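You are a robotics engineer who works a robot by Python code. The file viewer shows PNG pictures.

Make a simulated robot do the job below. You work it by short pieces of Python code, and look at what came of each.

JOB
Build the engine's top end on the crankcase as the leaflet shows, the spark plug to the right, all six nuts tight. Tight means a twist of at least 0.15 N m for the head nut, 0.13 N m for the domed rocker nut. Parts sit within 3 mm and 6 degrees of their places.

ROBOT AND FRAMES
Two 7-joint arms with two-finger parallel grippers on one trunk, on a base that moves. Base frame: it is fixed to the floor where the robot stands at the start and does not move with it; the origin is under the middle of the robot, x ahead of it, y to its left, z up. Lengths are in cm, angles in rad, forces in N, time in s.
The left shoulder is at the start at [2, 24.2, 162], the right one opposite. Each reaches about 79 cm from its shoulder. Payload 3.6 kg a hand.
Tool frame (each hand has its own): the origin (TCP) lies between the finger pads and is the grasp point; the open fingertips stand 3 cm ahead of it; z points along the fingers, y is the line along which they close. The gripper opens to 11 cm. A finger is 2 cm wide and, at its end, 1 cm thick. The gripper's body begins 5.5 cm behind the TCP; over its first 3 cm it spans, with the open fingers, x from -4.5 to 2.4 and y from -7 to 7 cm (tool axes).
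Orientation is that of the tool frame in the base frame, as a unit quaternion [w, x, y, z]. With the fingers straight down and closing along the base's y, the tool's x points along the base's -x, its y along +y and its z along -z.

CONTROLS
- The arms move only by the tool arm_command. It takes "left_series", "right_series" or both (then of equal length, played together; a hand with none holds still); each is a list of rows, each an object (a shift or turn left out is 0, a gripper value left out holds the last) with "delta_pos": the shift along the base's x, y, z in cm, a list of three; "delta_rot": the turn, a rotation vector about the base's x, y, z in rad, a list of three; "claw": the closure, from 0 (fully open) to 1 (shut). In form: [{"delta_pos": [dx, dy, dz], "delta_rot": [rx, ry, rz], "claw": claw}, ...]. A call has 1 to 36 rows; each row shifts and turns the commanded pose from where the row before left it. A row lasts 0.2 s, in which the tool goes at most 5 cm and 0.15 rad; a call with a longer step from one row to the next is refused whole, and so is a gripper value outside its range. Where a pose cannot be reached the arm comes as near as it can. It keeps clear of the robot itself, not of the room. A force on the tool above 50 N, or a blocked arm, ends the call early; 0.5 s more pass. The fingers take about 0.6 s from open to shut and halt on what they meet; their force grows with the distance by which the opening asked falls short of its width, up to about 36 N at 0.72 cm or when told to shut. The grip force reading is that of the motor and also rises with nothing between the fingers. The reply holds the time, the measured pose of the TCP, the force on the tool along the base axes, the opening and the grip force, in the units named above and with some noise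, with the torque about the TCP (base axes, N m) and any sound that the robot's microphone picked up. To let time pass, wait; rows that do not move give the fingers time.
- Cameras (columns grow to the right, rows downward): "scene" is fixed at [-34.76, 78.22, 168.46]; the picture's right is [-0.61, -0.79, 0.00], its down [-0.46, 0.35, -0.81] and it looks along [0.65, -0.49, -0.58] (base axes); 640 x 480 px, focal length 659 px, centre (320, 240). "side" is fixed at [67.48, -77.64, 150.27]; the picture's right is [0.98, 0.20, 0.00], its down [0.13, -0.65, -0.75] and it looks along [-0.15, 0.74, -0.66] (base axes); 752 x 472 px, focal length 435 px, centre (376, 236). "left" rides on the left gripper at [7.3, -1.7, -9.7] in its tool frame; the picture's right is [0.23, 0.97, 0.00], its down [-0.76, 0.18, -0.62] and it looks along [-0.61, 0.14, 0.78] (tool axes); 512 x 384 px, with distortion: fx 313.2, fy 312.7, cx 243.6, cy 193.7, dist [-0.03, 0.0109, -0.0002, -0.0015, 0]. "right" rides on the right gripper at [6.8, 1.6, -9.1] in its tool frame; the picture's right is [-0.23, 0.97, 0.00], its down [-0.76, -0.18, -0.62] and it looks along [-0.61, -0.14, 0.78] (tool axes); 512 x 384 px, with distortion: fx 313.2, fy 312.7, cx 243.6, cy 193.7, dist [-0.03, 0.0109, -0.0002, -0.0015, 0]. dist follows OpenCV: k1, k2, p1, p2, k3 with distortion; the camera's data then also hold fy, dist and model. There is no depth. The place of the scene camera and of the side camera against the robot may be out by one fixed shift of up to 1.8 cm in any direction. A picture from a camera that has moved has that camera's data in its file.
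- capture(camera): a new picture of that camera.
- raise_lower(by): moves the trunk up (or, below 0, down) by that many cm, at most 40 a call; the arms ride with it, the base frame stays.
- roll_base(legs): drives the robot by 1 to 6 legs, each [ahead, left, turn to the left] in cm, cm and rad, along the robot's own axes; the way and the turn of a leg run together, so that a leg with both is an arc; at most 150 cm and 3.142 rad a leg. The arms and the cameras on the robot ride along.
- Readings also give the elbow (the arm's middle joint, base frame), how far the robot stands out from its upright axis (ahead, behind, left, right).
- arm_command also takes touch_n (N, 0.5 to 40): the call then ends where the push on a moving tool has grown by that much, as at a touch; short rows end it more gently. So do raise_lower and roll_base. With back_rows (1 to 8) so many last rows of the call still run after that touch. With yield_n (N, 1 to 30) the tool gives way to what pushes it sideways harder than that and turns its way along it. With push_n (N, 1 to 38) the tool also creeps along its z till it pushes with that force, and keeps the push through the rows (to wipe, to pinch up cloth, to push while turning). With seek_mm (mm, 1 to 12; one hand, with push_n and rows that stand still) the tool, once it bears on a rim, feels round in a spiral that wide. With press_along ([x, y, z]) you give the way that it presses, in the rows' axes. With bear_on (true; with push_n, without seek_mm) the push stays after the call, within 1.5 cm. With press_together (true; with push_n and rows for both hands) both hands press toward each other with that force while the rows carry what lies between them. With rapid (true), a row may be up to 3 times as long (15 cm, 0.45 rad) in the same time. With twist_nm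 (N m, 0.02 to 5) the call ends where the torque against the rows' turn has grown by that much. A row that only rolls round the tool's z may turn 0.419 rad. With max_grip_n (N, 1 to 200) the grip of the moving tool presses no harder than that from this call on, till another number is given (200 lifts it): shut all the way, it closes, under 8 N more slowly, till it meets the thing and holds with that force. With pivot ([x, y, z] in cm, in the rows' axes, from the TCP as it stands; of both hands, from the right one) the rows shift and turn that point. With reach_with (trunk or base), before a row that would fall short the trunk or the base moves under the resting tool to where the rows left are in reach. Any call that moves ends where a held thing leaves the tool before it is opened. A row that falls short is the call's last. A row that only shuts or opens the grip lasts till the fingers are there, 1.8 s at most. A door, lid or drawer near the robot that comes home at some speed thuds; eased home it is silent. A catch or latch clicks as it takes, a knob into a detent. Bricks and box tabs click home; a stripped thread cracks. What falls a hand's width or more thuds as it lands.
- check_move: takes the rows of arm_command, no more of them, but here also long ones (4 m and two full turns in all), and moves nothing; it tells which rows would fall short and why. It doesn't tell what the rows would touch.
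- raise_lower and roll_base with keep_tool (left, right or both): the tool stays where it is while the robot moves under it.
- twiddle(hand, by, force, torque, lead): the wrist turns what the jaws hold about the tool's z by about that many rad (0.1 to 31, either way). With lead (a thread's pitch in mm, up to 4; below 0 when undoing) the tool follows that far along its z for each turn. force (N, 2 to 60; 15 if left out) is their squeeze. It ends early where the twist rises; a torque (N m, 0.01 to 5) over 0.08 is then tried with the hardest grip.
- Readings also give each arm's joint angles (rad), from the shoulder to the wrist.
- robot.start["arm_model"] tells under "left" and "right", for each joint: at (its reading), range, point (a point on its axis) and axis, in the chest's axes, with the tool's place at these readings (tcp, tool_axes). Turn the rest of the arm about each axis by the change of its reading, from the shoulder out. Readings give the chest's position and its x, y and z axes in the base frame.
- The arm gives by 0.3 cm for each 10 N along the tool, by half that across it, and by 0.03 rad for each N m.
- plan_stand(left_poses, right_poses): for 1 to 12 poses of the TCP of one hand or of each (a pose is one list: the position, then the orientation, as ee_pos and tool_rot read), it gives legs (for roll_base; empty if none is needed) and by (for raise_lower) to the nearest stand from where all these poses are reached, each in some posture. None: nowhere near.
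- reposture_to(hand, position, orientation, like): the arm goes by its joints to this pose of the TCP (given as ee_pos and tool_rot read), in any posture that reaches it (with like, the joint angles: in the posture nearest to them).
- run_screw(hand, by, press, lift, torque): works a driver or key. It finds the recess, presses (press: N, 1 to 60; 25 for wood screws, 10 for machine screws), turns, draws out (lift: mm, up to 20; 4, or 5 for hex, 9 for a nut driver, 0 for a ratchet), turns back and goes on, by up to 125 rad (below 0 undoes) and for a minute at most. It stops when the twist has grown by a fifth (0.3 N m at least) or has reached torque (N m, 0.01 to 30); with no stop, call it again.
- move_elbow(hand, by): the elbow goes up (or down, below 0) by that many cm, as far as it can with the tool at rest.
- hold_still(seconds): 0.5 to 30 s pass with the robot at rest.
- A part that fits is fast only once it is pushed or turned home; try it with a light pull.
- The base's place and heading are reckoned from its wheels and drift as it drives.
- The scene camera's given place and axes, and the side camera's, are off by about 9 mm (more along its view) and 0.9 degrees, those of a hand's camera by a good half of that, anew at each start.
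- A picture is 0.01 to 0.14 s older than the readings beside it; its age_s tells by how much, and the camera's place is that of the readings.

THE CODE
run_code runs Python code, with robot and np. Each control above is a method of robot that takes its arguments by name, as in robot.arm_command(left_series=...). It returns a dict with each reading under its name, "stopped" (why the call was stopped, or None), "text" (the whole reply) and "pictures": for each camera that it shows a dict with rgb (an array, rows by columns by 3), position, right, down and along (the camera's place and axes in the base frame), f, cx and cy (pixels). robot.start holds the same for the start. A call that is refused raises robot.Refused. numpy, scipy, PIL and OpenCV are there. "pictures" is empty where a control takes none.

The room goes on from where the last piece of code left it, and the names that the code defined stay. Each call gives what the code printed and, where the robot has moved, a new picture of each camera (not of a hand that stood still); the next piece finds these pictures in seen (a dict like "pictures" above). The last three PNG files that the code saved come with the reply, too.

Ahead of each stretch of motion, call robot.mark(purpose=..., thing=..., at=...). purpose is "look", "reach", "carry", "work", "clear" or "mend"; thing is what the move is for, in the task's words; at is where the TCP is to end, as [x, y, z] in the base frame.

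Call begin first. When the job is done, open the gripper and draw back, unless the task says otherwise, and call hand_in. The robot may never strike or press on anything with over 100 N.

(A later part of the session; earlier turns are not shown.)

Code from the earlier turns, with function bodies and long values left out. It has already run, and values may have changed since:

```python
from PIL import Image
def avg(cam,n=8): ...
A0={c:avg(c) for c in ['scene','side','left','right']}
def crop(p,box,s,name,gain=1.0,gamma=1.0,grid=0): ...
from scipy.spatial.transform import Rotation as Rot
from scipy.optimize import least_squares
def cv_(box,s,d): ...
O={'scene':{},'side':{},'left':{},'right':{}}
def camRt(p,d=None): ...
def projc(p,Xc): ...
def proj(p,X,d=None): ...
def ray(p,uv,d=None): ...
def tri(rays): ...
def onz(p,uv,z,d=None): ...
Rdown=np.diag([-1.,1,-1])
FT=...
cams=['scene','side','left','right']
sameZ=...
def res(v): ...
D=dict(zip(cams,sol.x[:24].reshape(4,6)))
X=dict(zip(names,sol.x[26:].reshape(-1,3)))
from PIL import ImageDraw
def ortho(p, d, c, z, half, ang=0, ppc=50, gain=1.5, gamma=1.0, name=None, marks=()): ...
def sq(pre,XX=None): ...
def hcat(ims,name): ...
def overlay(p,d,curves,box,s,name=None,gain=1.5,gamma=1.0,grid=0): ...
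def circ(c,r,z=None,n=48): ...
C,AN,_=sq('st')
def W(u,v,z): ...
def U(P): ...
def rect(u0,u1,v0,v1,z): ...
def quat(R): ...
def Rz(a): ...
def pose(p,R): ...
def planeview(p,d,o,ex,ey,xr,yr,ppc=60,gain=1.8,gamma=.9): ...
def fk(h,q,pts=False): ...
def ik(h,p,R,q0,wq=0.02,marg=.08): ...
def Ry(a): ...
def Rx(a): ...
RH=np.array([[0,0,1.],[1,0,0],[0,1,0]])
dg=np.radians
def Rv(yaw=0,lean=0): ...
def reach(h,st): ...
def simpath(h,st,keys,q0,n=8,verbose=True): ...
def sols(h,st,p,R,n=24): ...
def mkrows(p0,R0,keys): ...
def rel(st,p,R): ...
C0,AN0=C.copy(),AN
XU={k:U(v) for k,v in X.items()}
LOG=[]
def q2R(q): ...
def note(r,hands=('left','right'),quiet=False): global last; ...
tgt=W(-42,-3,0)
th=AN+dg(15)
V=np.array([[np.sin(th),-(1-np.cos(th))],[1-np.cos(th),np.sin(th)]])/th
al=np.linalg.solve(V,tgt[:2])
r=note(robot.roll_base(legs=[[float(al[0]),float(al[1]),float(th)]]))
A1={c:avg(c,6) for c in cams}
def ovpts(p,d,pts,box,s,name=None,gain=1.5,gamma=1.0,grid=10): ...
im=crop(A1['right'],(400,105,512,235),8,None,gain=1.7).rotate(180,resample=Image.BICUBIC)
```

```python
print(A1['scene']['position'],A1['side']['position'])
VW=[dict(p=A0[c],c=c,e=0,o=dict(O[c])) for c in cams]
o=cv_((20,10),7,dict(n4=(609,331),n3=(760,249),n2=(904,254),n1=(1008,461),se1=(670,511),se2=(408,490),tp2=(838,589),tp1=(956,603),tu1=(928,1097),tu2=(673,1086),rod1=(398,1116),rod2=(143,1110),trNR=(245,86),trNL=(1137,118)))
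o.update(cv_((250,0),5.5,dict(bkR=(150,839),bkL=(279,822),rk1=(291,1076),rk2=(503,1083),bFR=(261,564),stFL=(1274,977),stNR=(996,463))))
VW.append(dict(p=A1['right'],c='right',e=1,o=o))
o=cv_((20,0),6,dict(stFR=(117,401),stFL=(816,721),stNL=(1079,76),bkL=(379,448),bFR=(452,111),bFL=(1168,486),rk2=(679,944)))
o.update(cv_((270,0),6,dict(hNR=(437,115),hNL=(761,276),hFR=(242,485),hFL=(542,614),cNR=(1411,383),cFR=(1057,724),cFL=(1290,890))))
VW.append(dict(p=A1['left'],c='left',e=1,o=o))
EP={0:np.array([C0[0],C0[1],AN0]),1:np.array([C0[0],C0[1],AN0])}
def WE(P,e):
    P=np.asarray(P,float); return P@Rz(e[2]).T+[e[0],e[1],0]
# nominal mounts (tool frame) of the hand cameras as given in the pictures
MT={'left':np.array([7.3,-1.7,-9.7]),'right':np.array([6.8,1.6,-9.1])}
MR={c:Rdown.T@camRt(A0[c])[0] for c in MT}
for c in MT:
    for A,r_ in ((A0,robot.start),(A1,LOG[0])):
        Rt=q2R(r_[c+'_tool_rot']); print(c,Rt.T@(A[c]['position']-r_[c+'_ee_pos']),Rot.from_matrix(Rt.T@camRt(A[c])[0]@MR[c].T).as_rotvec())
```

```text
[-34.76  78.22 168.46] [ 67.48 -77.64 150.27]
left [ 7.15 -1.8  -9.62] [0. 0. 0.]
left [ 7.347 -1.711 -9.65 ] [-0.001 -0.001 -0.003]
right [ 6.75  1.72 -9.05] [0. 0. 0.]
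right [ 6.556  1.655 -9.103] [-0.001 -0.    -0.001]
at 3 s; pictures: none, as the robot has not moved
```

```python
def toolpose(p,c):
    R,t=camRt(p); Rt=R@MR[c].T; return t-Rt@MT[c],Rt
def bundle(verbose=True,fixnames=()):
    global D,XU,EP
    cnt={}
    for w in VW:
        for k in w['o']: cnt[k]=cnt.get(k,0)+1
    nm=sorted(k for k in cnt if cnt[k]>=2); ix={k:i for i,k in enumerate(nm)}
    for k in nm:
        if k not in XU:
            rs=[]
            for w in VW:
                if k in w['o']:
                    t,v=ray(w['p'],w['o'][k],D[w['c']]); e=EP[w['e']]; rs.append((Rz(-e[2])@(t-[e[0],e[1],0]),Rz(-e[2])@v))
            XU[k]=tri(rs)
    es=sorted(EP); hv=[i for i,w in enumerate(VW) if w['c'] in MT]; nE=len(es); nH=len(hv)
    def unpack(v):
        return v[:24].reshape(4,6),v[24:26],v[26:26+3*nE].reshape(-1,3),v[26+3*nE:26+3*nE+6*nH].reshape(-1,6),v[26+3*nE+6*nH:].reshape(-1,3)
    def res(v):
        Dd,fz,E,Nn,Xx=unpack(v); r=[]
        for i,w in enumerate(VW):
            ks=[k for k in w['o'] if k in ix]; d=Dd[cams.index(w['c'])]
            if i in hv: d=d+Nn[hv.index(i)]
            if ks: r.append(((proj(w['p'],WE(Xx[[ix[k] for k in ks]],E[es.index(w['e'])]),d)-np.array([w['o'][k] for k in ks]))/0.4).ravel())
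        r.append((Nn/[.03,.03,.03,.0007,.0007,.0007]).ravel())
        for ci,c in enumerate(cams):
            r.append(Dd[ci]/(np.array([1.2,1.2,2,.016,.016,.016]) if ci<2 else np.array([.5,.5,1,.009,.009,.009])))
            if c in FT:
                t,R=toolpose(A0[c],c)
                for (x,y),uv in FT[c].items(): r.append((proj(A0[c],t+R@[x*(1+fz[1]),y,3+fz[0]],Dd[ci])-uv)/0.7)
        r.append(fz/0.1)
        for g in sameZ+[['rk1','rk2'],['bkL','bkR'],['bFR','bFL']]:
            z=Xx[[ix[k] for k in g],2]; r.append((z-z.mean())/0.03)
        for k,(a,b) in dict(stFL=(1,1),stFR=(1,-1),stNL=(-1,1),stNR=(-1,-1)).items():
            s=np.mean(np.abs(Xx[[ix['st'+j] for j in ('FL','FR','NL','NR')],:2]))
            r.append((Xx[ix[k],:2]-s*np.array([a,b]))/0.01)
        for a,b in [('stNR','sbNR'),('stNL','sbNL')]: r.append((Xx[ix[a],:2]-Xx[ix[b],:2])/0.05)
        return np.concatenate(r)
    v0=np.r_[np.array([D[c] for c in cams]).ravel(),0,0,np.array([EP[e] for e in es]).ravel(),np.zeros(6*nH),np.array([XU[k] for k in nm]).ravel()]
    s=least_squares(res,v0,loss='soft_l1',x_scale='jac',max_nfev=40)
    Dd,fz,E,Nn,Xx=unpack(s.x); D=dict(zip(cams,Dd)); EP=dict(zip(es,E)); XU.update(dict(zip(nm,Xx)))
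    if verbose:
        print(D,fz,EP,s.cost); print(Nn)
        for i,w in enumerate(VW):
            d=D[w['c']]+(Nn[hv.index(i)] if i in hv else 0)
            er={k:np.linalg.norm(proj(w['p'],WE(XU[k],EP[w['e']]),d)-w['o'][k]) for k in w['o'] if k in ix}
            print(i,w['c'],'rms %.2f'%np.sqrt(np.mean(np.square(list(er.values())))),{k:round(float(v),1) for k,v in er.items() if v>.8})
def setep(e):
    global C,AN,CE
    CE=e; C=np.array([EP[e][0],EP[e][1],0]); AN=EP[e][2]
import time as _t; t0=_t.time(); bundle(); setep(1); print(_t.time()-t0)
for k in sorted(XU): print(k,np.round(XU[k],2),end='; ')
for pre in ['st','g','o','c','h']: c,a,s=sq(pre,XU); print('\n',pre,c,np.degrees(a),s)
```

```text
{'scene': array([-0.152,  0.178,  1.42 , -0.003,  0.001,  0.003]), 'side': array([-0.781,  0.393, -0.53 ,  0.002, -0.002,  0.003]), 'left': array([ 0.151,  0.301,  0.33 , -0.002,  0.005, -0.005]), 'right': array([-0.112, -0.192, -1.78 , -0.001,  0.001, -0.01 ])} [ 0.003 -0.031] {0: array([60.734,  7.495,  0.133]), 1: array([60.937,  7.448,  0.132])} 46.343347593353656
[[ 0.001  0.006 -0.004 -0.    -0.    -0.   ]
 [-0.002  0.    -0.002  0.    -0.     0.   ]
 [ 0.002 -0.001 -0.002 -0.     0.    -0.   ]
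 [-0.003 -0.005  0.008  0.     0.     0.   ]]
0 scene rms 0.37 {'pkFL': 0.9, 'pkNR': 1.2}
1 side rms 0.23 {'pkNL': 0.8}
2 left rms 0.34 {'pkNL': 1.0}
3 right rms 0.30 {}
4 right rms 0.20 {}
5 left rms 0.34 {'stFR': 0.9}
11.080511331558228
bFL [ 8.92  9.93 75.04]; bFR [  8.98 -10.02  75.03]; bNL [-13.5    9.88  75.03]; bNR [-13.52 -10.02  75.04]; bkL [16.53 -8.8  78.76]; bkR [ 17.44 -13.07  78.76]; cFL [-5.91 49.63 87.  ]; cFR [-6.1  40.49 87.  ]; cNL [-15.02  49.83  87.01]; cNR [-15.26  40.66  87.  ]; d1 [  2.61 -45.14  76.96]; d2 [  1.53 -48.16  76.96]; gFL [-11.41 -26.31  75.94]; gFR [-10.87 -35.46  75.94]; gNL [-20.57 -26.81  75.95]; gNR [-20.04 -36.02  75.94]; hFL [-0.96 31.47 79.99]; hFR [ 0.15 22.37 79.99]; hNL [-10.06  30.35  79.99]; hNR [-8.95 21.26 79.99]; hbF [-0.74 26.95 80.01]; hbN [-9.07 25.93 80.05]; hsF [-0.8  26.81 84.34]; hsN [-9.15 25.88 84.24]; n1 [  4.76 -33.3   76.57]; n2 [  0.18 -35.16  76.56]; n3 [  0.19 -38.38  76.57]; n4 [  2.12 -42.18  76.56]; oFL [-10.37 -41.09  75.94]; oFR [-10.36 -50.3   75.95]; oNL [-19.55 -41.05  75.94]; oNR [-19.5  -50.27  75.95]; pkFL [-8.68  4.88 81.44]; pkFR [-8.64 -4.88 81.44]; pkNL [-13.66   4.85  81.42]; pkNR [-13.66  -4.88  81.43]; rk1 [28.95 -6.09 76.89]; rk2 [28.96  2.35 76.9 ]; rod1 [ 12.18 -42.45  94.28]; rod2 [ 12.2  -47.42  94.32]; sbNL [-4.56  4.62 82.8 ]; sbNR [-4.56 -4.6  82.8 ]; se1 [  6.73 -42.14  75.33]; se2 [  6.45 -48.51  75.35]; stFL [  4.59   4.59 103.72]; stFR [  4.59  -4.59 103.72]; stNL [ -4.59   4.59 103.72]; stNR [ -4.59  -4.59 103.71]; tp1 [  7.93 -34.72  77.53]; tp2 [  7.67 -37.56  77.51]; trNL [ -2.49 -29.99  74.66]; trNR [ -2.37 -50.03  74.66]; tu1 [ 12.27 -32.46  92.69]; tu2 [ 12.21 -37.55  92.77]; 
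 st [ -0.     -0.    103.718] -1.614382499609971e-05 9.179006654994954

 g [-15.722 -31.15   75.941] 3.306044495056952 9.191569646180978

 o [-14.948 -45.678  75.945] 0.008179356060164917 9.188977423446683

 c [-10.574  45.152  87.003] -1.2378671411503268 9.148226855918814

 h [-4.955 26.363 79.988] 6.99700921064369 9.166148260678352
at 3 s; pictures: none, as the robot has not moved
```

```python
from scipy.ndimage import uniform_filter1d
def toB(p,R): return W(*p),Rz(AN)@R
def toU(p,R): return U(p),Rz(-AN)@R
CMD={}; CL={'left':0.,'right':0.}; PIC=dict(A1)
def sync(h):
    CMD[h]=toU(*toolpose(PIC[h],h))
for h in MT: sync(h)
def cw(w): return float(np.clip(1-w/11.0,0,1))
def traj(h,keys,v=3.6,w=.12,blend=1.6,n=None):
    # keys: (p,R[,opening[,speed]]) in the table frame
    p0,R0=CMD[h]; c0=CL[h]; P=[p0];Q=[Rot.from_matrix(R0).as_quat()];Cc=[c0]; dt=.02
    for k in keys:
        p1=np.array(k[0],float) if k[0] is not None else p0; R1=k[1] if len(k)>1 and k[1] is not None else R0
        c1=cw(k[2]) if len(k)>2 and k[2] is not None else c0; vv=k[3] if len(k)>3 else v
        rv=Rot.from_matrix(R1@R0.T).as_rotvec(); T=max(np.linalg.norm(p1-p0)/vv,np.linalg.norm(rv)/w,abs(c1-c0)*3,.1)
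        m=int(np.ceil(T/dt)); s=np.arange(1,m+1)/m
        qs=(Rot.from_rotvec(s[:,None]*rv)*Rot.from_matrix(R0)).as_quat()
        for i in range(m):
            P.append(p0+(p1-p0)*s[i]); q=qs[i]; Q.append(q if q@Q[-1]>0 else -q); Cc.append(c0+(c1-c0)*s[i])
        p0,R0,c0=p1,R1,c1
    Z=np.c_[np.array(P),np.array(Q),np.array(Cc)]; b=max(1,int(blend/dt))|1
    Z=np.r_[np.repeat(Z[:1],b//2,0),Z,np.repeat(Z[-1:],b//2,0)]; Z=uniform_filter1d(Z,b,axis=0,mode='nearest')
    n=n or max(1,int(np.ceil(len(Z)*dt-.3)))
    idx=np.round(np.arange(1,n+1)/n*(len(Z)-1)).astype(int); out=[(z[:3],Rot.from_quat(z[3:7]).as_matrix(),float(np.clip(z[7],0,1))) for z in Z[idx]]
    out[-1]=(p0,R0,c0); return out
def rows_of(h,tr):
    p0,R0=toB(*CMD[h]); c0=CL[h]; rows=[]
    for p,R,c in tr:
        p,R=toB(p,R); r=dict(delta_pos=[round(float(x),4) for x in p-p0],delta_rot=[round(float(x),5) for x in Rot.from_matrix(R@R0.T).as_rotvec()])
        if abs(c-c0)>1e-6: r['claw']=round(c,4)
        rows.append(r); p0,R0,c0=p,R,c
    return rows
def after(r,hands):
    PIC.update(r['pictures']); note(r,hands)
    for h in hands:
        if h in r['pictures']:
            p,R=toU(*toolpose(r['pictures'][h],h)); print('  ',h,'cam-pose',p,'minus cmd',p-CMD[h][0],Rot.from_matrix(R@CMD[h][1].T).as_rotvec())
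    return r
def go(left=None,right=None,check=False,still=0,v=3.6,w=.12,blend=1.6,**kw):
    ks={h:k for h,k in (('left',left),('right',right)) if k}
    n=max(len(traj(h,k,v,w,blend)) for h,k in ks.items())
    tr={h:traj(h,k,v,w,blend,n) for h,k in ks.items()}
    a={h+'_series':rows_of(h,t)+[dict(delta_pos=[0,0,0])]*still for h,t in tr.items()}
    if check:
        r=robot.check_move(**a); print(n,'rows:',r['text']); return r
    r=robot.arm_command(**a,**kw)
    for h,t in tr.items(): CMD[h]=(t[-1][0],t[-1][1]); CL[h]=t[-1][2]
    return after(r,list(ks))
def mark(purpose,thing,p): robot.mark(purpose=purpose,thing=thing,at=[round(float(x),2) for x in W(*p)])
def fakecam(h,p,R):
    pb,Rb=toB(p,R); Rc=Rb@MR[h]; q=dict(PIC[h]); q.update(position=pb+Rb@MT[h],right=Rc[:,0],down=Rc[:,1],along=Rc[:,2]); return q
ST=np.array([XU['st'+k] for k in ('FL','FR','NR','NL')])
for p,y in [((-9,5,116),0),((-8,2,116),0),((-7,2,114),0),((-6,3,116),dg(-10))]:
    print(p,proj(fakecam('left',p,Rv(y)),WE(ST+[0,0,1],EP[CE]),D['left']).ravel())
print(CMD)
go(left=[((-7,2,116),Rv(0))],right=[((-30,-31.6,115.5),RH,2.0)],check=True)
go(left=[((-7,2,116),Rv(0)),((-7,2,151),)],check=True)
```

```text
(-9, 5, 116) [201.674 222.615  98.698 205.065  93.031 109.531 220.601 136.377]
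(-8, 2, 116) [235.75  220.461 133.508 202.729 136.602 105.669 262.951 133.122]
(-7, 2, 114) [237.955 228.411 127.078 209.568 128.689 103.774 268.543 134.169]
(-6, 3, 116) [250.964 202.361 144.963 197.478 127.42   94.123 261.133 101.865]
{'left': (array([ -2.811,   8.709, 118.598]), array([[-0.965, -0.262, -0.001],
       [-0.262,  0.965, -0.001],
       [ 0.001, -0.001, -1.   ]])), 'right': (array([ -4.503, -20.136, 119.253]), array([[-0.965, -0.262, -0.004],
       [-0.262,  0.965,  0.   ],
       [ 0.004,  0.001, -1.   ]]))}
21 rows: every row is in reach
14 rows: every row is in reach
at 3 s; pictures: scene, side
```

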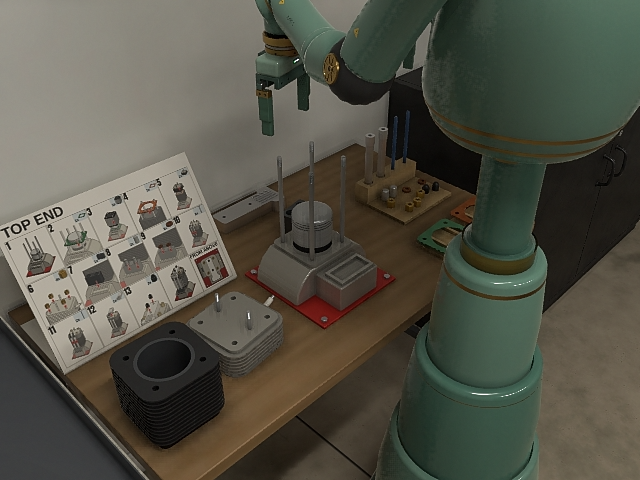

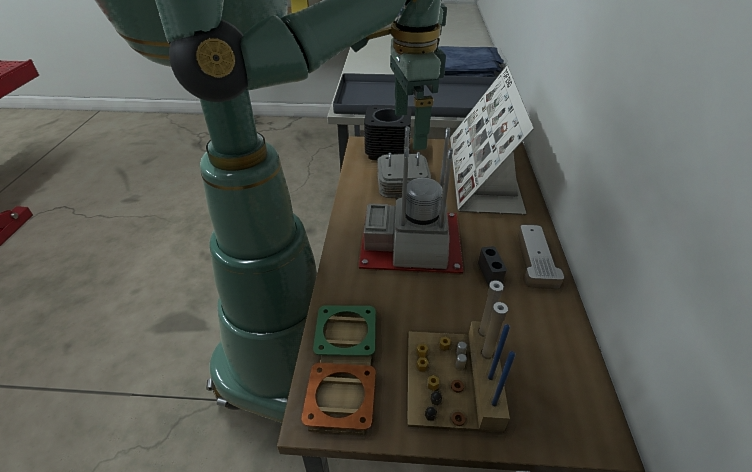

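```python
gc,ga,_=sq('g',XU); RG=Rz(ga)@RH
gpre=gc+Rz(ga)@[-14.5,0,0]
mark('reach','green base gasket',(gpre[0],gpre[1],80))
go(left=[((-4.5,1.5,116),Rv(dg(-10)))],right=[((gpre[0],gpre[1],115),RG,2.0)]);
```

```text
t 7.8 stopped: None
  left U [ -4.745   1.621 116.08 ] F [0.0, 0.3, -0.2] M [0.01, 0.02, 0.04] w 11.01 g 0.0 q [0.504, -0.178, -0.874, 1.164, 0.927, -1.984, 1.089]
  right U [-30.617 -32.005 115.1  ] F [0.3, 0.1, 0.6] M [-0.04, 0.0, -0.01] w 1.97 g 0.1 q [-0.93, 0.407, -0.464, 1.396, 0.309, 1.656, 0.675]
  > left joints allow a turn about the tool's z of: [4.189, 0.0]
  > right joints allow a turn about the tool's z of: [3.316, -3.665]
at 8 s; pictures: scene, right, left, side
```

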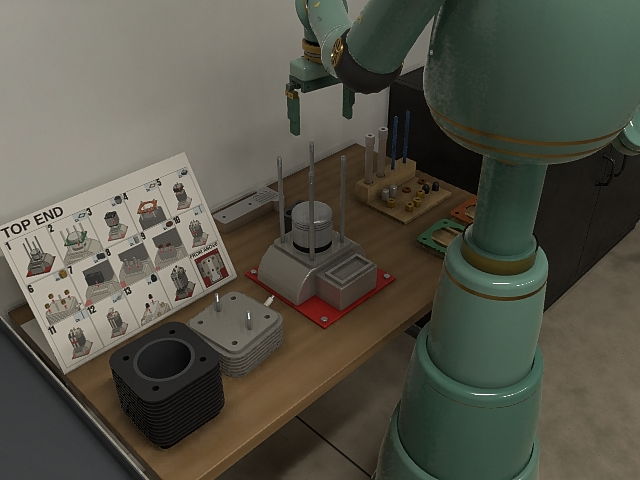

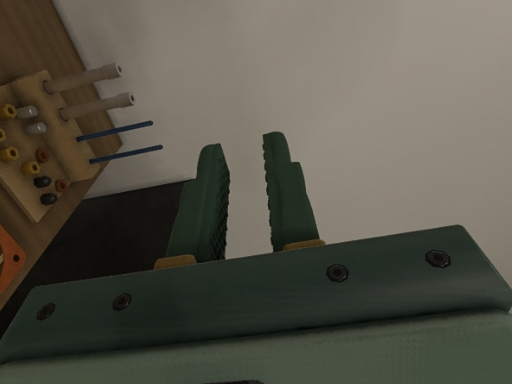

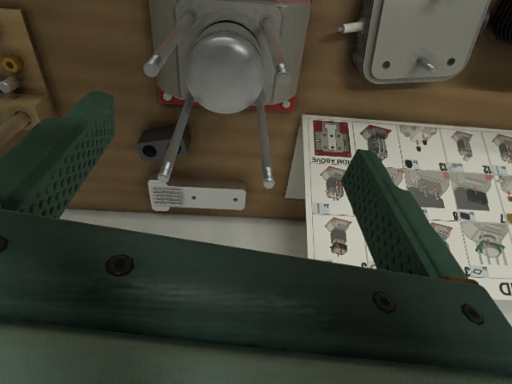

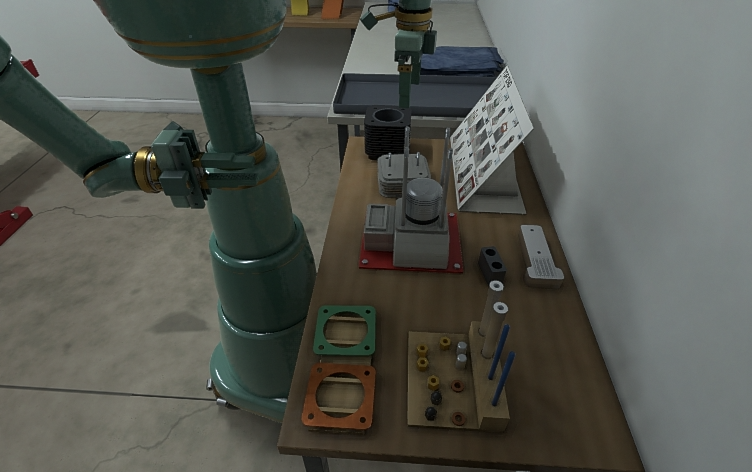

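```python
def grab(h,n=1):
    PIC[h]=avg(h,n); return PIC[h]
def campose(h): return toU(*toolpose(PIC[h],h))
def after(r,hands):
    note(r,hands)
    for h in hands:
        grab(h); p,R=campose(h); print('  ',h,'cam-pose',p,'minus cmd',p-CMD[h][0],Rot.from_matrix(R@CMD[h][1].T).as_rotvec())
    return r
A2={c:avg(c,4) for c in ('left','right')}
for h in MT:
    PIC[h]=A2[h]; p,R=campose(h); print(h,p,p-CMD[h][0],Rot.from_matrix(R@CMD[h][1].T).as_rotvec())
r=robot.raise_lower(by=-35,keep_tool='left')
CMD['right']=(CMD['right'][0]-[0,0,35],CMD['right'][1])
after(r,('left','right')); print(r['chest position'],r['chest axes'],r['left_elbow'],r['stands out'])
```

```text
left [ -4.671   1.586 116.032] [-0.171  0.086  0.032] [-0.002 -0.006  0.003]
right [-30.511 -32.109 115.01 ] [-0.313 -0.123  0.01 ] [ 0.001  0.004 -0.003]
t 8.9 stopped: None
  left U [ -4.671   1.571 116.1  ] F [-0.6, -0.5, 0.2] M [0.02, -0.01, -0.02] w 11.01 g 0.1 q [0.504, -0.18, -0.845, 1.265, 1.004, -2.143, 1.178]
  right U [-30.504 -31.99  112.21 ] F [-0.5, -1.0, -0.1] M [0.0, -0.02, 0.0] w 1.97 g 0.0 q [-0.93, 0.412, -0.469, 1.401, 0.312, 1.658, 0.668]
  > left hand out of reach, approached as far as the arm can: row 1
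   left cam-pose [ -4.654   1.544 116.02 ] minus cmd [-0.154  0.044  0.02 ] [-0.002 -0.004  0.005]
   right cam-pose [-30.463 -32.134 112.237] minus cmd [-0.266 -0.148 32.237] [ 0.     0.005 -0.002]
[19.38, -1.37, 158.99] [[0.9225, 0.3859, -0.0012], [-0.3859, 0.9225, 0.0001], [0.0011, 0.0004, 1.0]] [29.95, 20.91, 133.61] [42.9, 30.1, 30.4, 42.8]
at 9 s; pictures: scene, right, side
```

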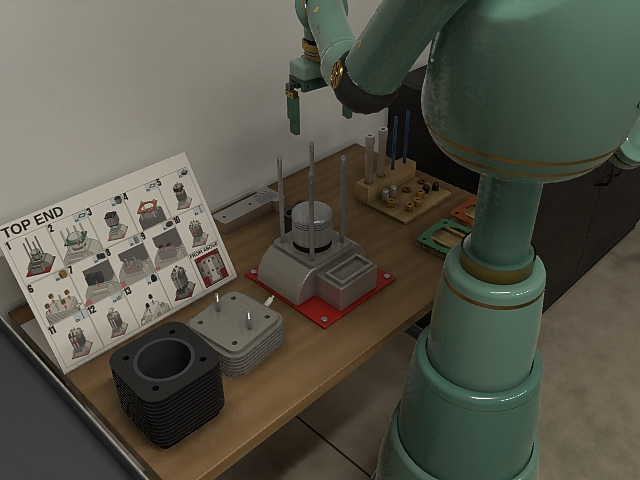

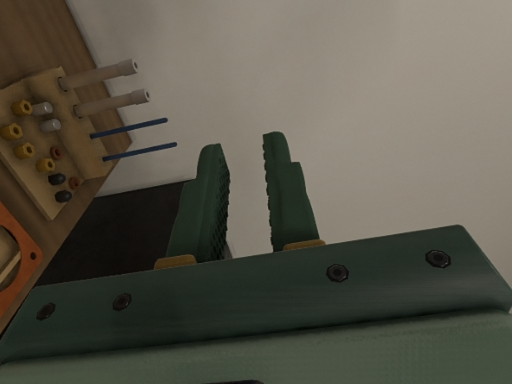

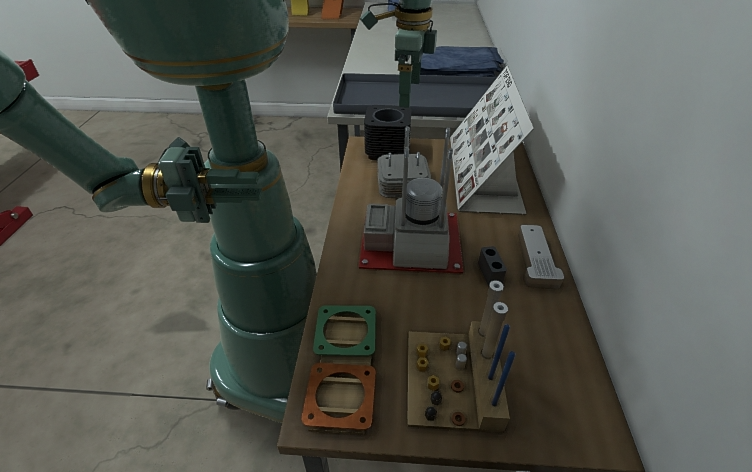

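```python
sync('right')
r=robot.move_elbow(hand='left',by=10); note(r,('left',)); print(r['left_elbow'])
r=robot.raise_lower(by=-32,keep_tool='left')
dz=r['chest position'][2]-158.99
CMD['right']=(CMD['right'][0]+[0,0,dz],CMD['right'][1])
after(r,('left','right')); print(r['chest position'],r['chest axes'],r['left_elbow'],r['stands out'])
```

```text
t 10.5 stopped: None
  left U [ -4.686   1.603 116.06 ] F [0.7, -0.9, 0.0] M [-0.04, -0.03, -0.03] w 11.01 g 0.1 q [1.066, -0.002, -1.695, 1.265, 1.574, -1.571, 1.379]
[38.3, 29.51, 143.62]
t 15.7 stopped: None
  left U [ -4.673   1.551 116.15 ] F [0.4, 0.6, -0.4] M [0.02, 0.03, -0.01] w 11.01 g 0.1 q [1.827, 0.075, -1.496, 1.67, 2.417, -2.007, 1.831]
  right U [-30.461 -32.117  80.15 ] F [0.1, 0.7, -0.1] M [-0.01, 0.03, -0.01] w 1.97 g 0.0 q [-0.881, 0.377, -0.449, 1.332, 0.223, 1.737, 0.693]
   left cam-pose [ -4.631   1.596 116.076] minus cmd [-0.131  0.096  0.076] [-0.003 -0.002 -0.003]
   right cam-pose [-30.423 -32.098  80.117] minus cmd [ 0.04   0.035 -0.23 ] [ 0.001 -0.001  0.001]
[22.18, -0.09, 127.1] [[0.9194, 0.3846, -0.0821], [-0.3859, 0.9225, 0.0001], [0.0758, 0.0316, 0.9966]] [43.12, 34.29, 132.75] [43.7, 30.1, 30.4, 41.7]
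at 16 s; pictures: scene, right, side
```

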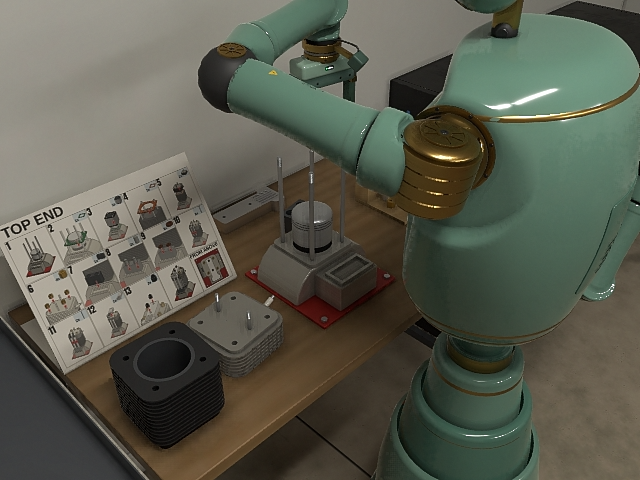

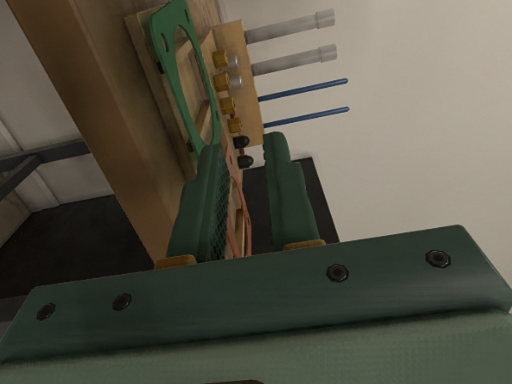

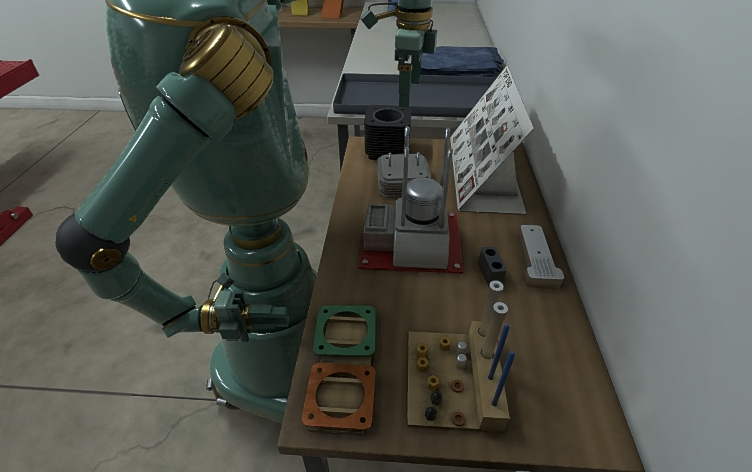

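```python
sync('right'); grab('right',5)
def WU(P): return WE(P,EP[CE])
def rsq(c,a,half,rad,z=None):
    pts=[]
    for k,(sx,sy) in enumerate([(1,1),(-1,1),(-1,-1),(1,-1)]):
        for t in np.linspace(0,np.pi/2,7)+k*np.pi/2: pts.append([sx*(half-rad)+rad*np.cos(t),sy*(half-rad)+rad*np.sin(t),0])
    pts.append(pts[0]); return np.array(pts)@Rz(a).T+[c[0],c[1],c[2] if z is None else z]
def holes(c,a,z=None): return np.array([[1,1,0],[1,-1,0],[-1,-1,0],[-1,1,0]])*4.59@Rz(a).T+[c[0],c[1],c[2] if z is None else z]
def gask(c,a,bore=4.65): return [rsq(c,a,6.25,1.6),circ(c,bore)]+[circ(h,.55) for h in holes(c,a)]
def ov(cam,curves,box,s,name=None,gain=1.6,gamma=1.,p=None,grid=10):
    e=EP[CE] if cam in MT else EP[0]
    return overlay(p or PIC[cam],D[cam],[WE(c,e) for c in curves],box,s,name,gain,gamma,grid)
hcat([crop(PIC['right'],(110,0,250,200),5,None,gain=1.8,grid=10),ov('right',gask(gc,ga)+[np.array([[-25.2,-55,74],[-25.2,-20,74]])]+[XU[k] for k in ('n1','n2','n3','n4','tp1','tp2')],(110,0,250,200),5)],'a.png')
crop(PIC['right'],(190,0,370,180),7,'b.png',gain=1.8,grid=10)
```

```text
at 16 s; pictures: a.png, b.png
```

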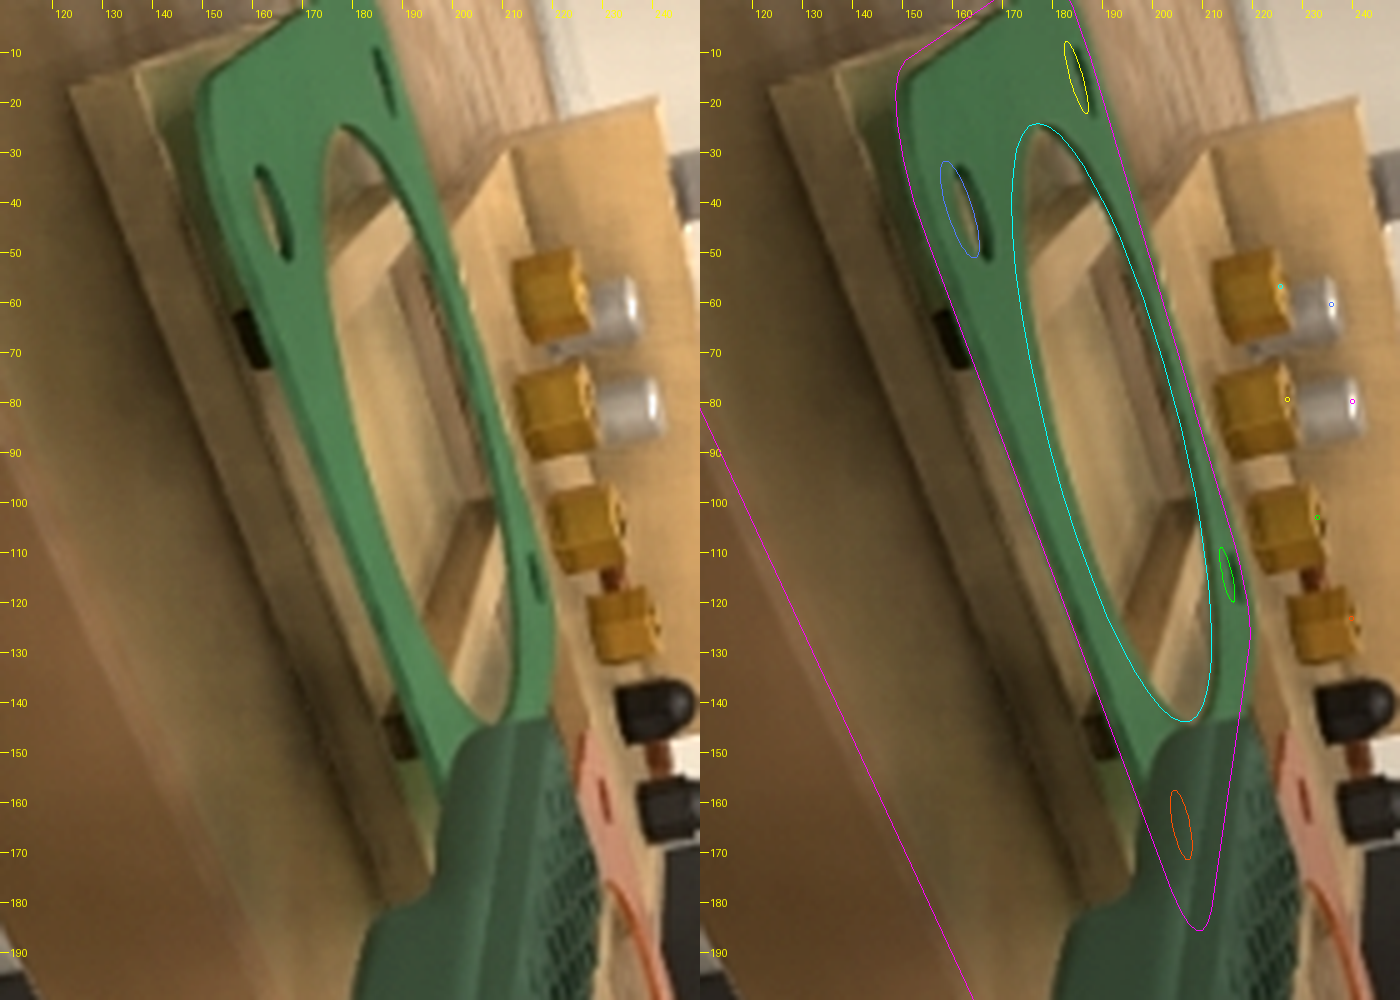

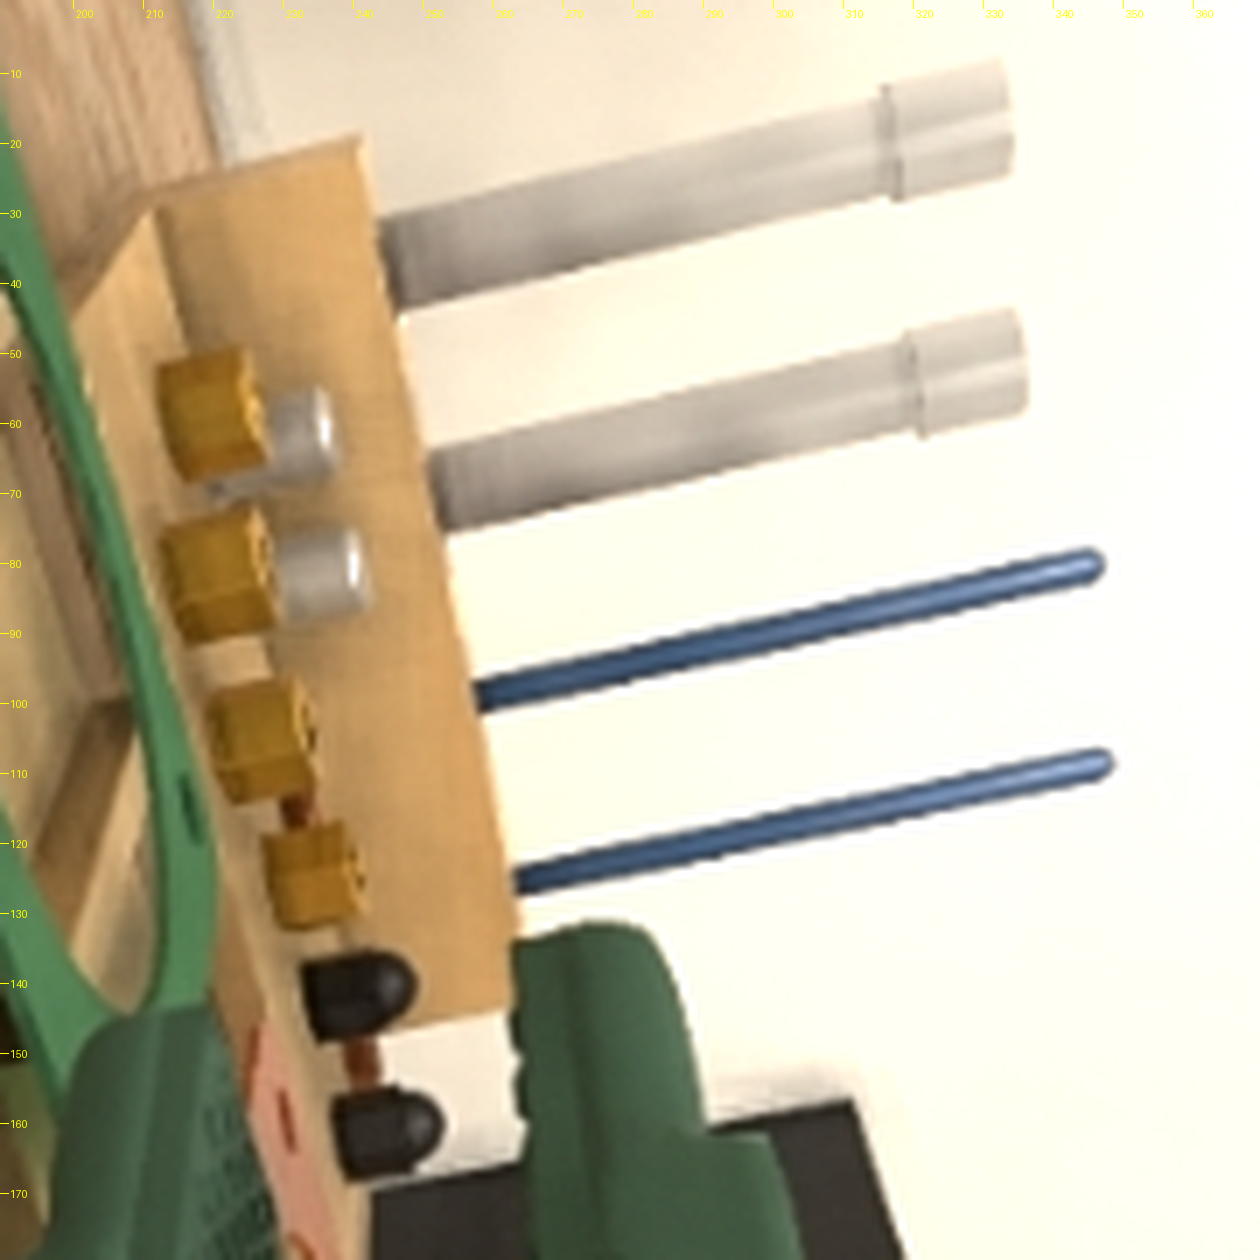

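```python
def gp(r,z,c=None,a=None):
    c=gc if c is None else c; a=ga if a is None else a
    p=c+Rz(a)@[-r,0,0]; p[2]=z; return p
mark('reach','green base gasket',gp(7.95,76.45))
go(right=[(gp(12.5,77.0),RG,1.7),(gp(10.3,76.5),RG,1.6,1.5)],v=2.5);
grab('right',4)
t,R=campose('right')
def fing(t,R,w): return [np.array([t+R@[1,s*w/2,0],t+R@[1,s*w/2,3],t+R@[-1,s*w/2,3],t+R@[-1,s*w/2,0]]) for s in (-1,1)]
hcat([crop(PIC['right'],(150,0,300,200),4.8,None,gain=1.8,grid=10),ov('right',gask(gc+[0,0,.14],ga)+fing(t,R,1.6),(150,0,300,200),4.8)],'a.png')
```

```text
t 17.0 stopped: None
  right U [-26.129 -31.633  76.37 ] F [-0.3, 0.6, -0.1] M [-0.01, 0.05, 0.02] w 1.64 g 0.1 q [-0.717, 0.353, -0.459, 1.19, 0.269, 1.684, 0.749]
  > right joints allow a turn about the tool's z of: [3.142, -3.665]
   right cam-pose [-26.05  -31.647  76.465] minus cmd [-0.046  0.096 -0.035] [-0.003 -0.003 -0.003]
at 17 s; pictures: scene, right, side, a.png
```

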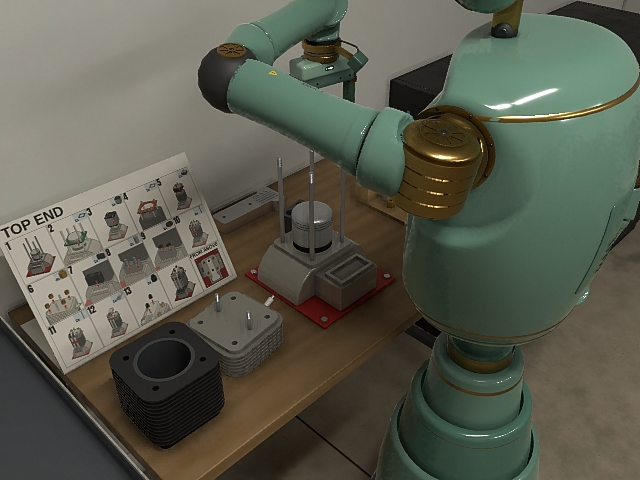

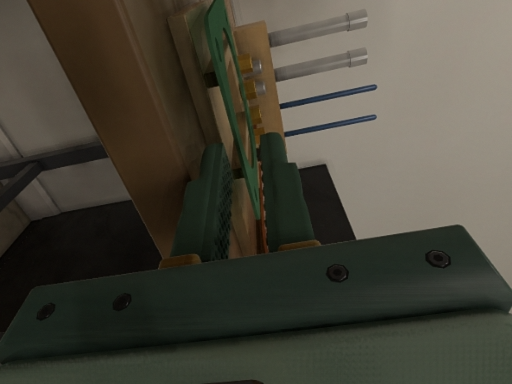

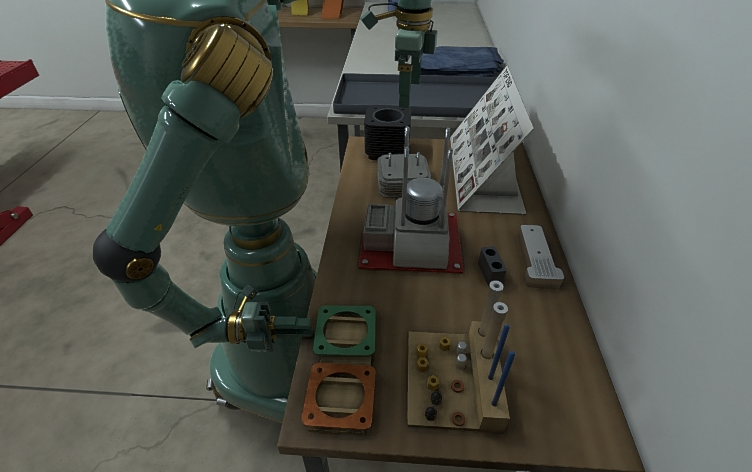

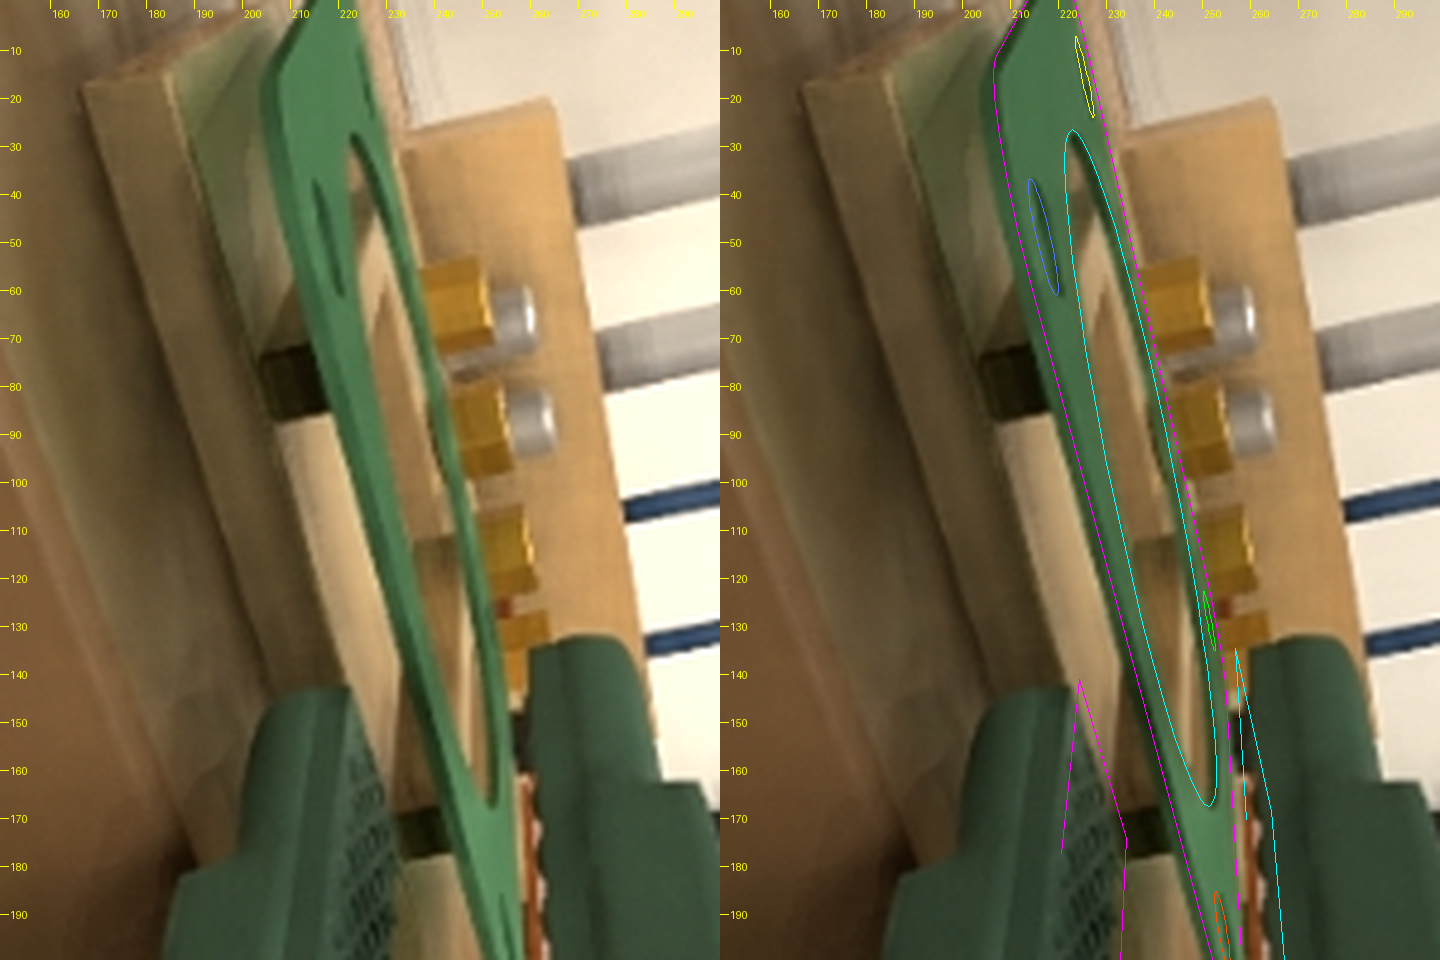

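```python
A3=PIC['right']
go(right=[(gp(7.95,76.5),RG,1.6,1.0)]);
def grip(h,w,rows=1,**kw):
    r=robot.arm_command(**{h+'_series':[dict(delta_pos=[0,0,0],claw=cw(w))]+[dict(delta_pos=[0,0,0])]*(rows-1)},**kw); CL[h]=cw(w); return after(r,[h])
grip('right',0);
grab('right',4); t,R=campose('right'); grab('side',4)
hcat([crop(PIC['right'],(170,0,320,220),4.5,None,gain=1.8,grid=10),ov('side',gask(np.r_[gc[:2],76.45],ga),(290,290,390,370),7)],'a.png')
```

```text
t 18.1 stopped: None
  right U [-23.838 -31.624  76.41 ] F [-0.2, -0.4, -0.3] M [-0.02, -0.02, 0.0] w 1.64 g 0.0 q [-0.695, 0.374, -0.45, 1.23, 0.323, 1.613, 0.761]
  > right joints allow a turn about the tool's z of: [3.142, -3.491]
   right cam-pose [-23.733 -31.637  76.378] minus cmd [-0.074 -0.029 -0.122] [-0.004 -0.005 -0.002]
t 18.7 stopped: None
  right U [-23.842 -31.654  76.37 ] F [-0.2, 0.0, 0.7] M [0.02, 0.03, 0.0] w 0.11 g 35.9 q [-0.693, 0.372, -0.452, 1.229, 0.321, 1.614, 0.759]
  > right joints allow a turn about the tool's z of: [3.142, -3.491]
   right cam-pose [-23.678 -31.531  76.318] minus cmd [-0.02   0.077 -0.182] [-0.004 -0.003 -0.002]
at 19 s; pictures: scene, right, side, a.png
```

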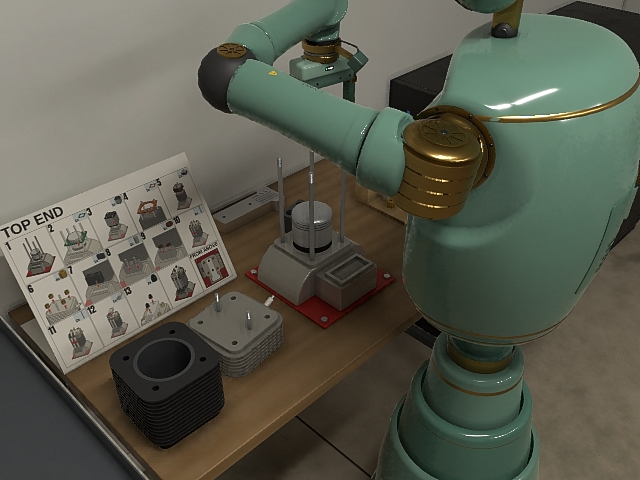

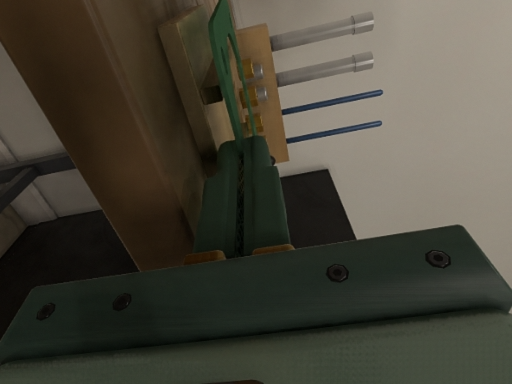

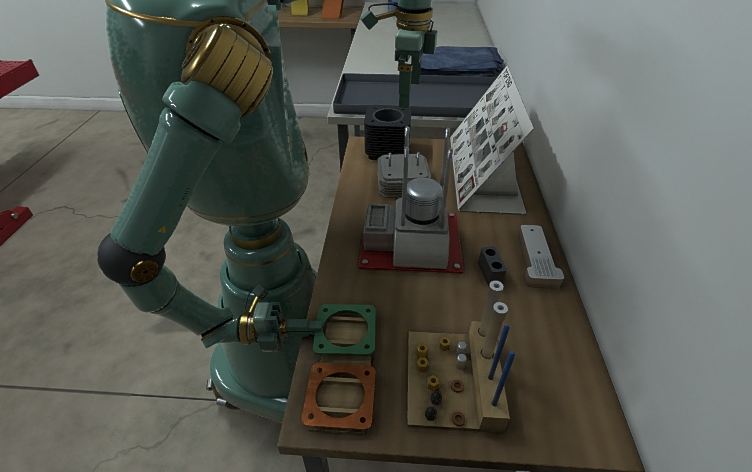

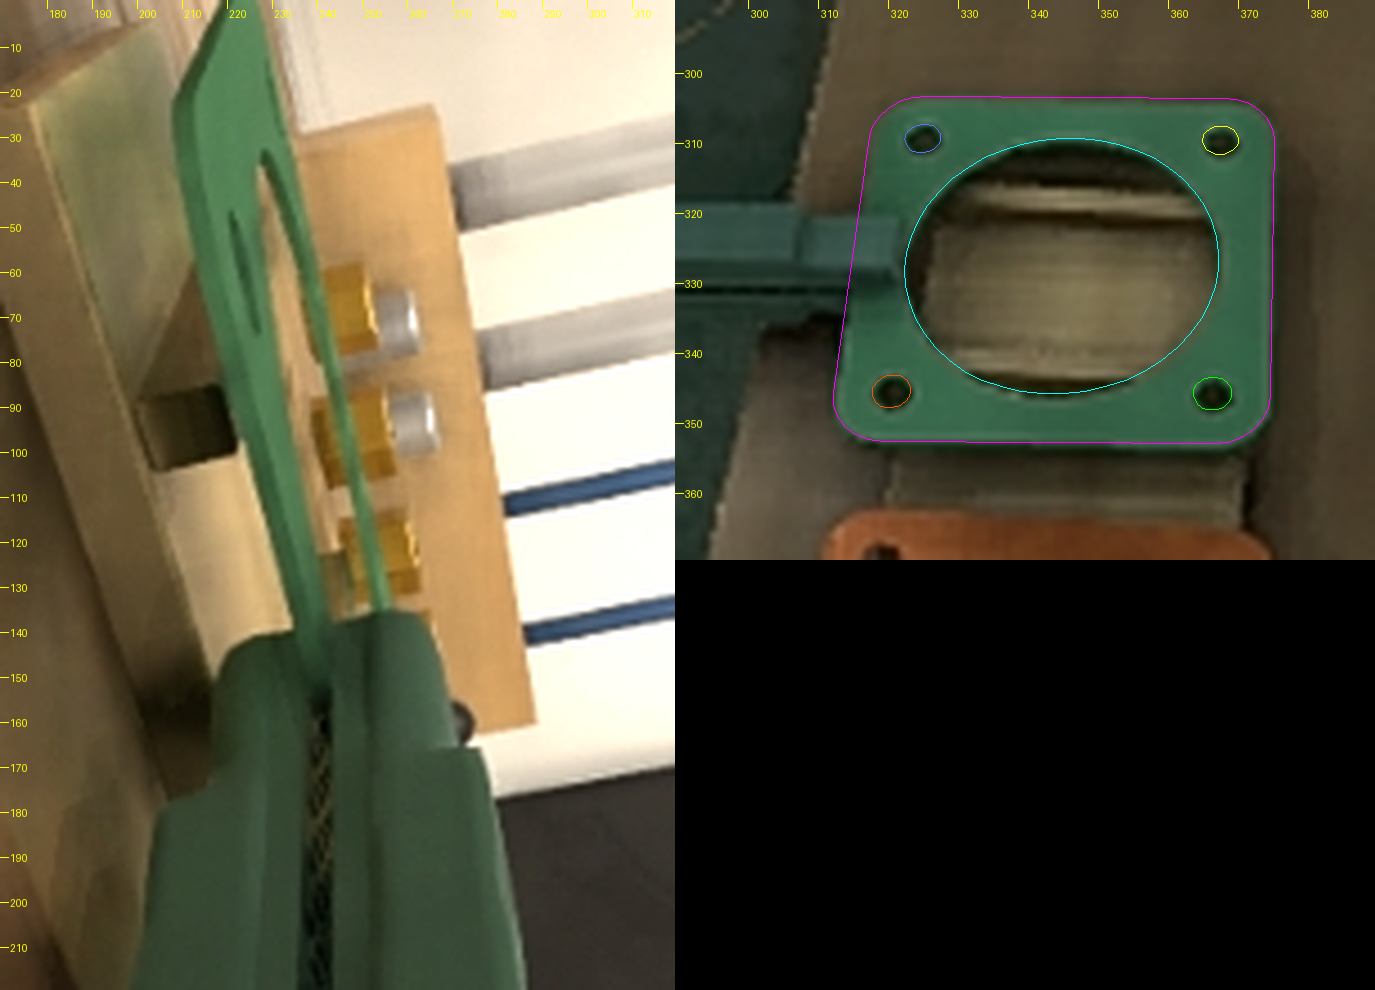

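```python
def hk(c,yaw,r=7.95,*a):
    return (np.array(c,float)+Rz(yaw)@[-r,0,0],Rz(yaw)@RH)+a
keys=[hk((gc[0]+.5,gc[1]+.5,83),ga),hk((-6,-18,105.5),dg(62)),hk((0,-4,105.5),dg(90)),hk((0,0,105.0),dg(90),7.95,None,2)]
r=go(right=keys,check=True)
if 'every row' in r['text']:
    mark('carry','green base gasket',keys[-1][0]); go(right=keys)
    grab('left',5); grab('right',3)
    crop(PIC['left'],(110,20,320,230),6.5,'a.png',gain=1.6,grid=10)
```

```text
19 rows: every row is in reach
t 23.1 stopped: None
  right U [ -0.062  -7.858 105.21 ] F [-0.3, -0.6, 0.1] M [0.0, 0.0, -0.04] w 0.11 g 35.8 q [-1.15, 2.464, 0.183, 1.984, 0.871, 1.377, 1.175]
  > right joints allow a turn about the tool's z of: [1.92, -4.189]
   right cam-pose [ -0.004  -7.912 105.115] minus cmd [-0.004  0.038  0.115] [ 0.    -0.003  0.001]
at 23 s; pictures: scene, right, side, a.png
```

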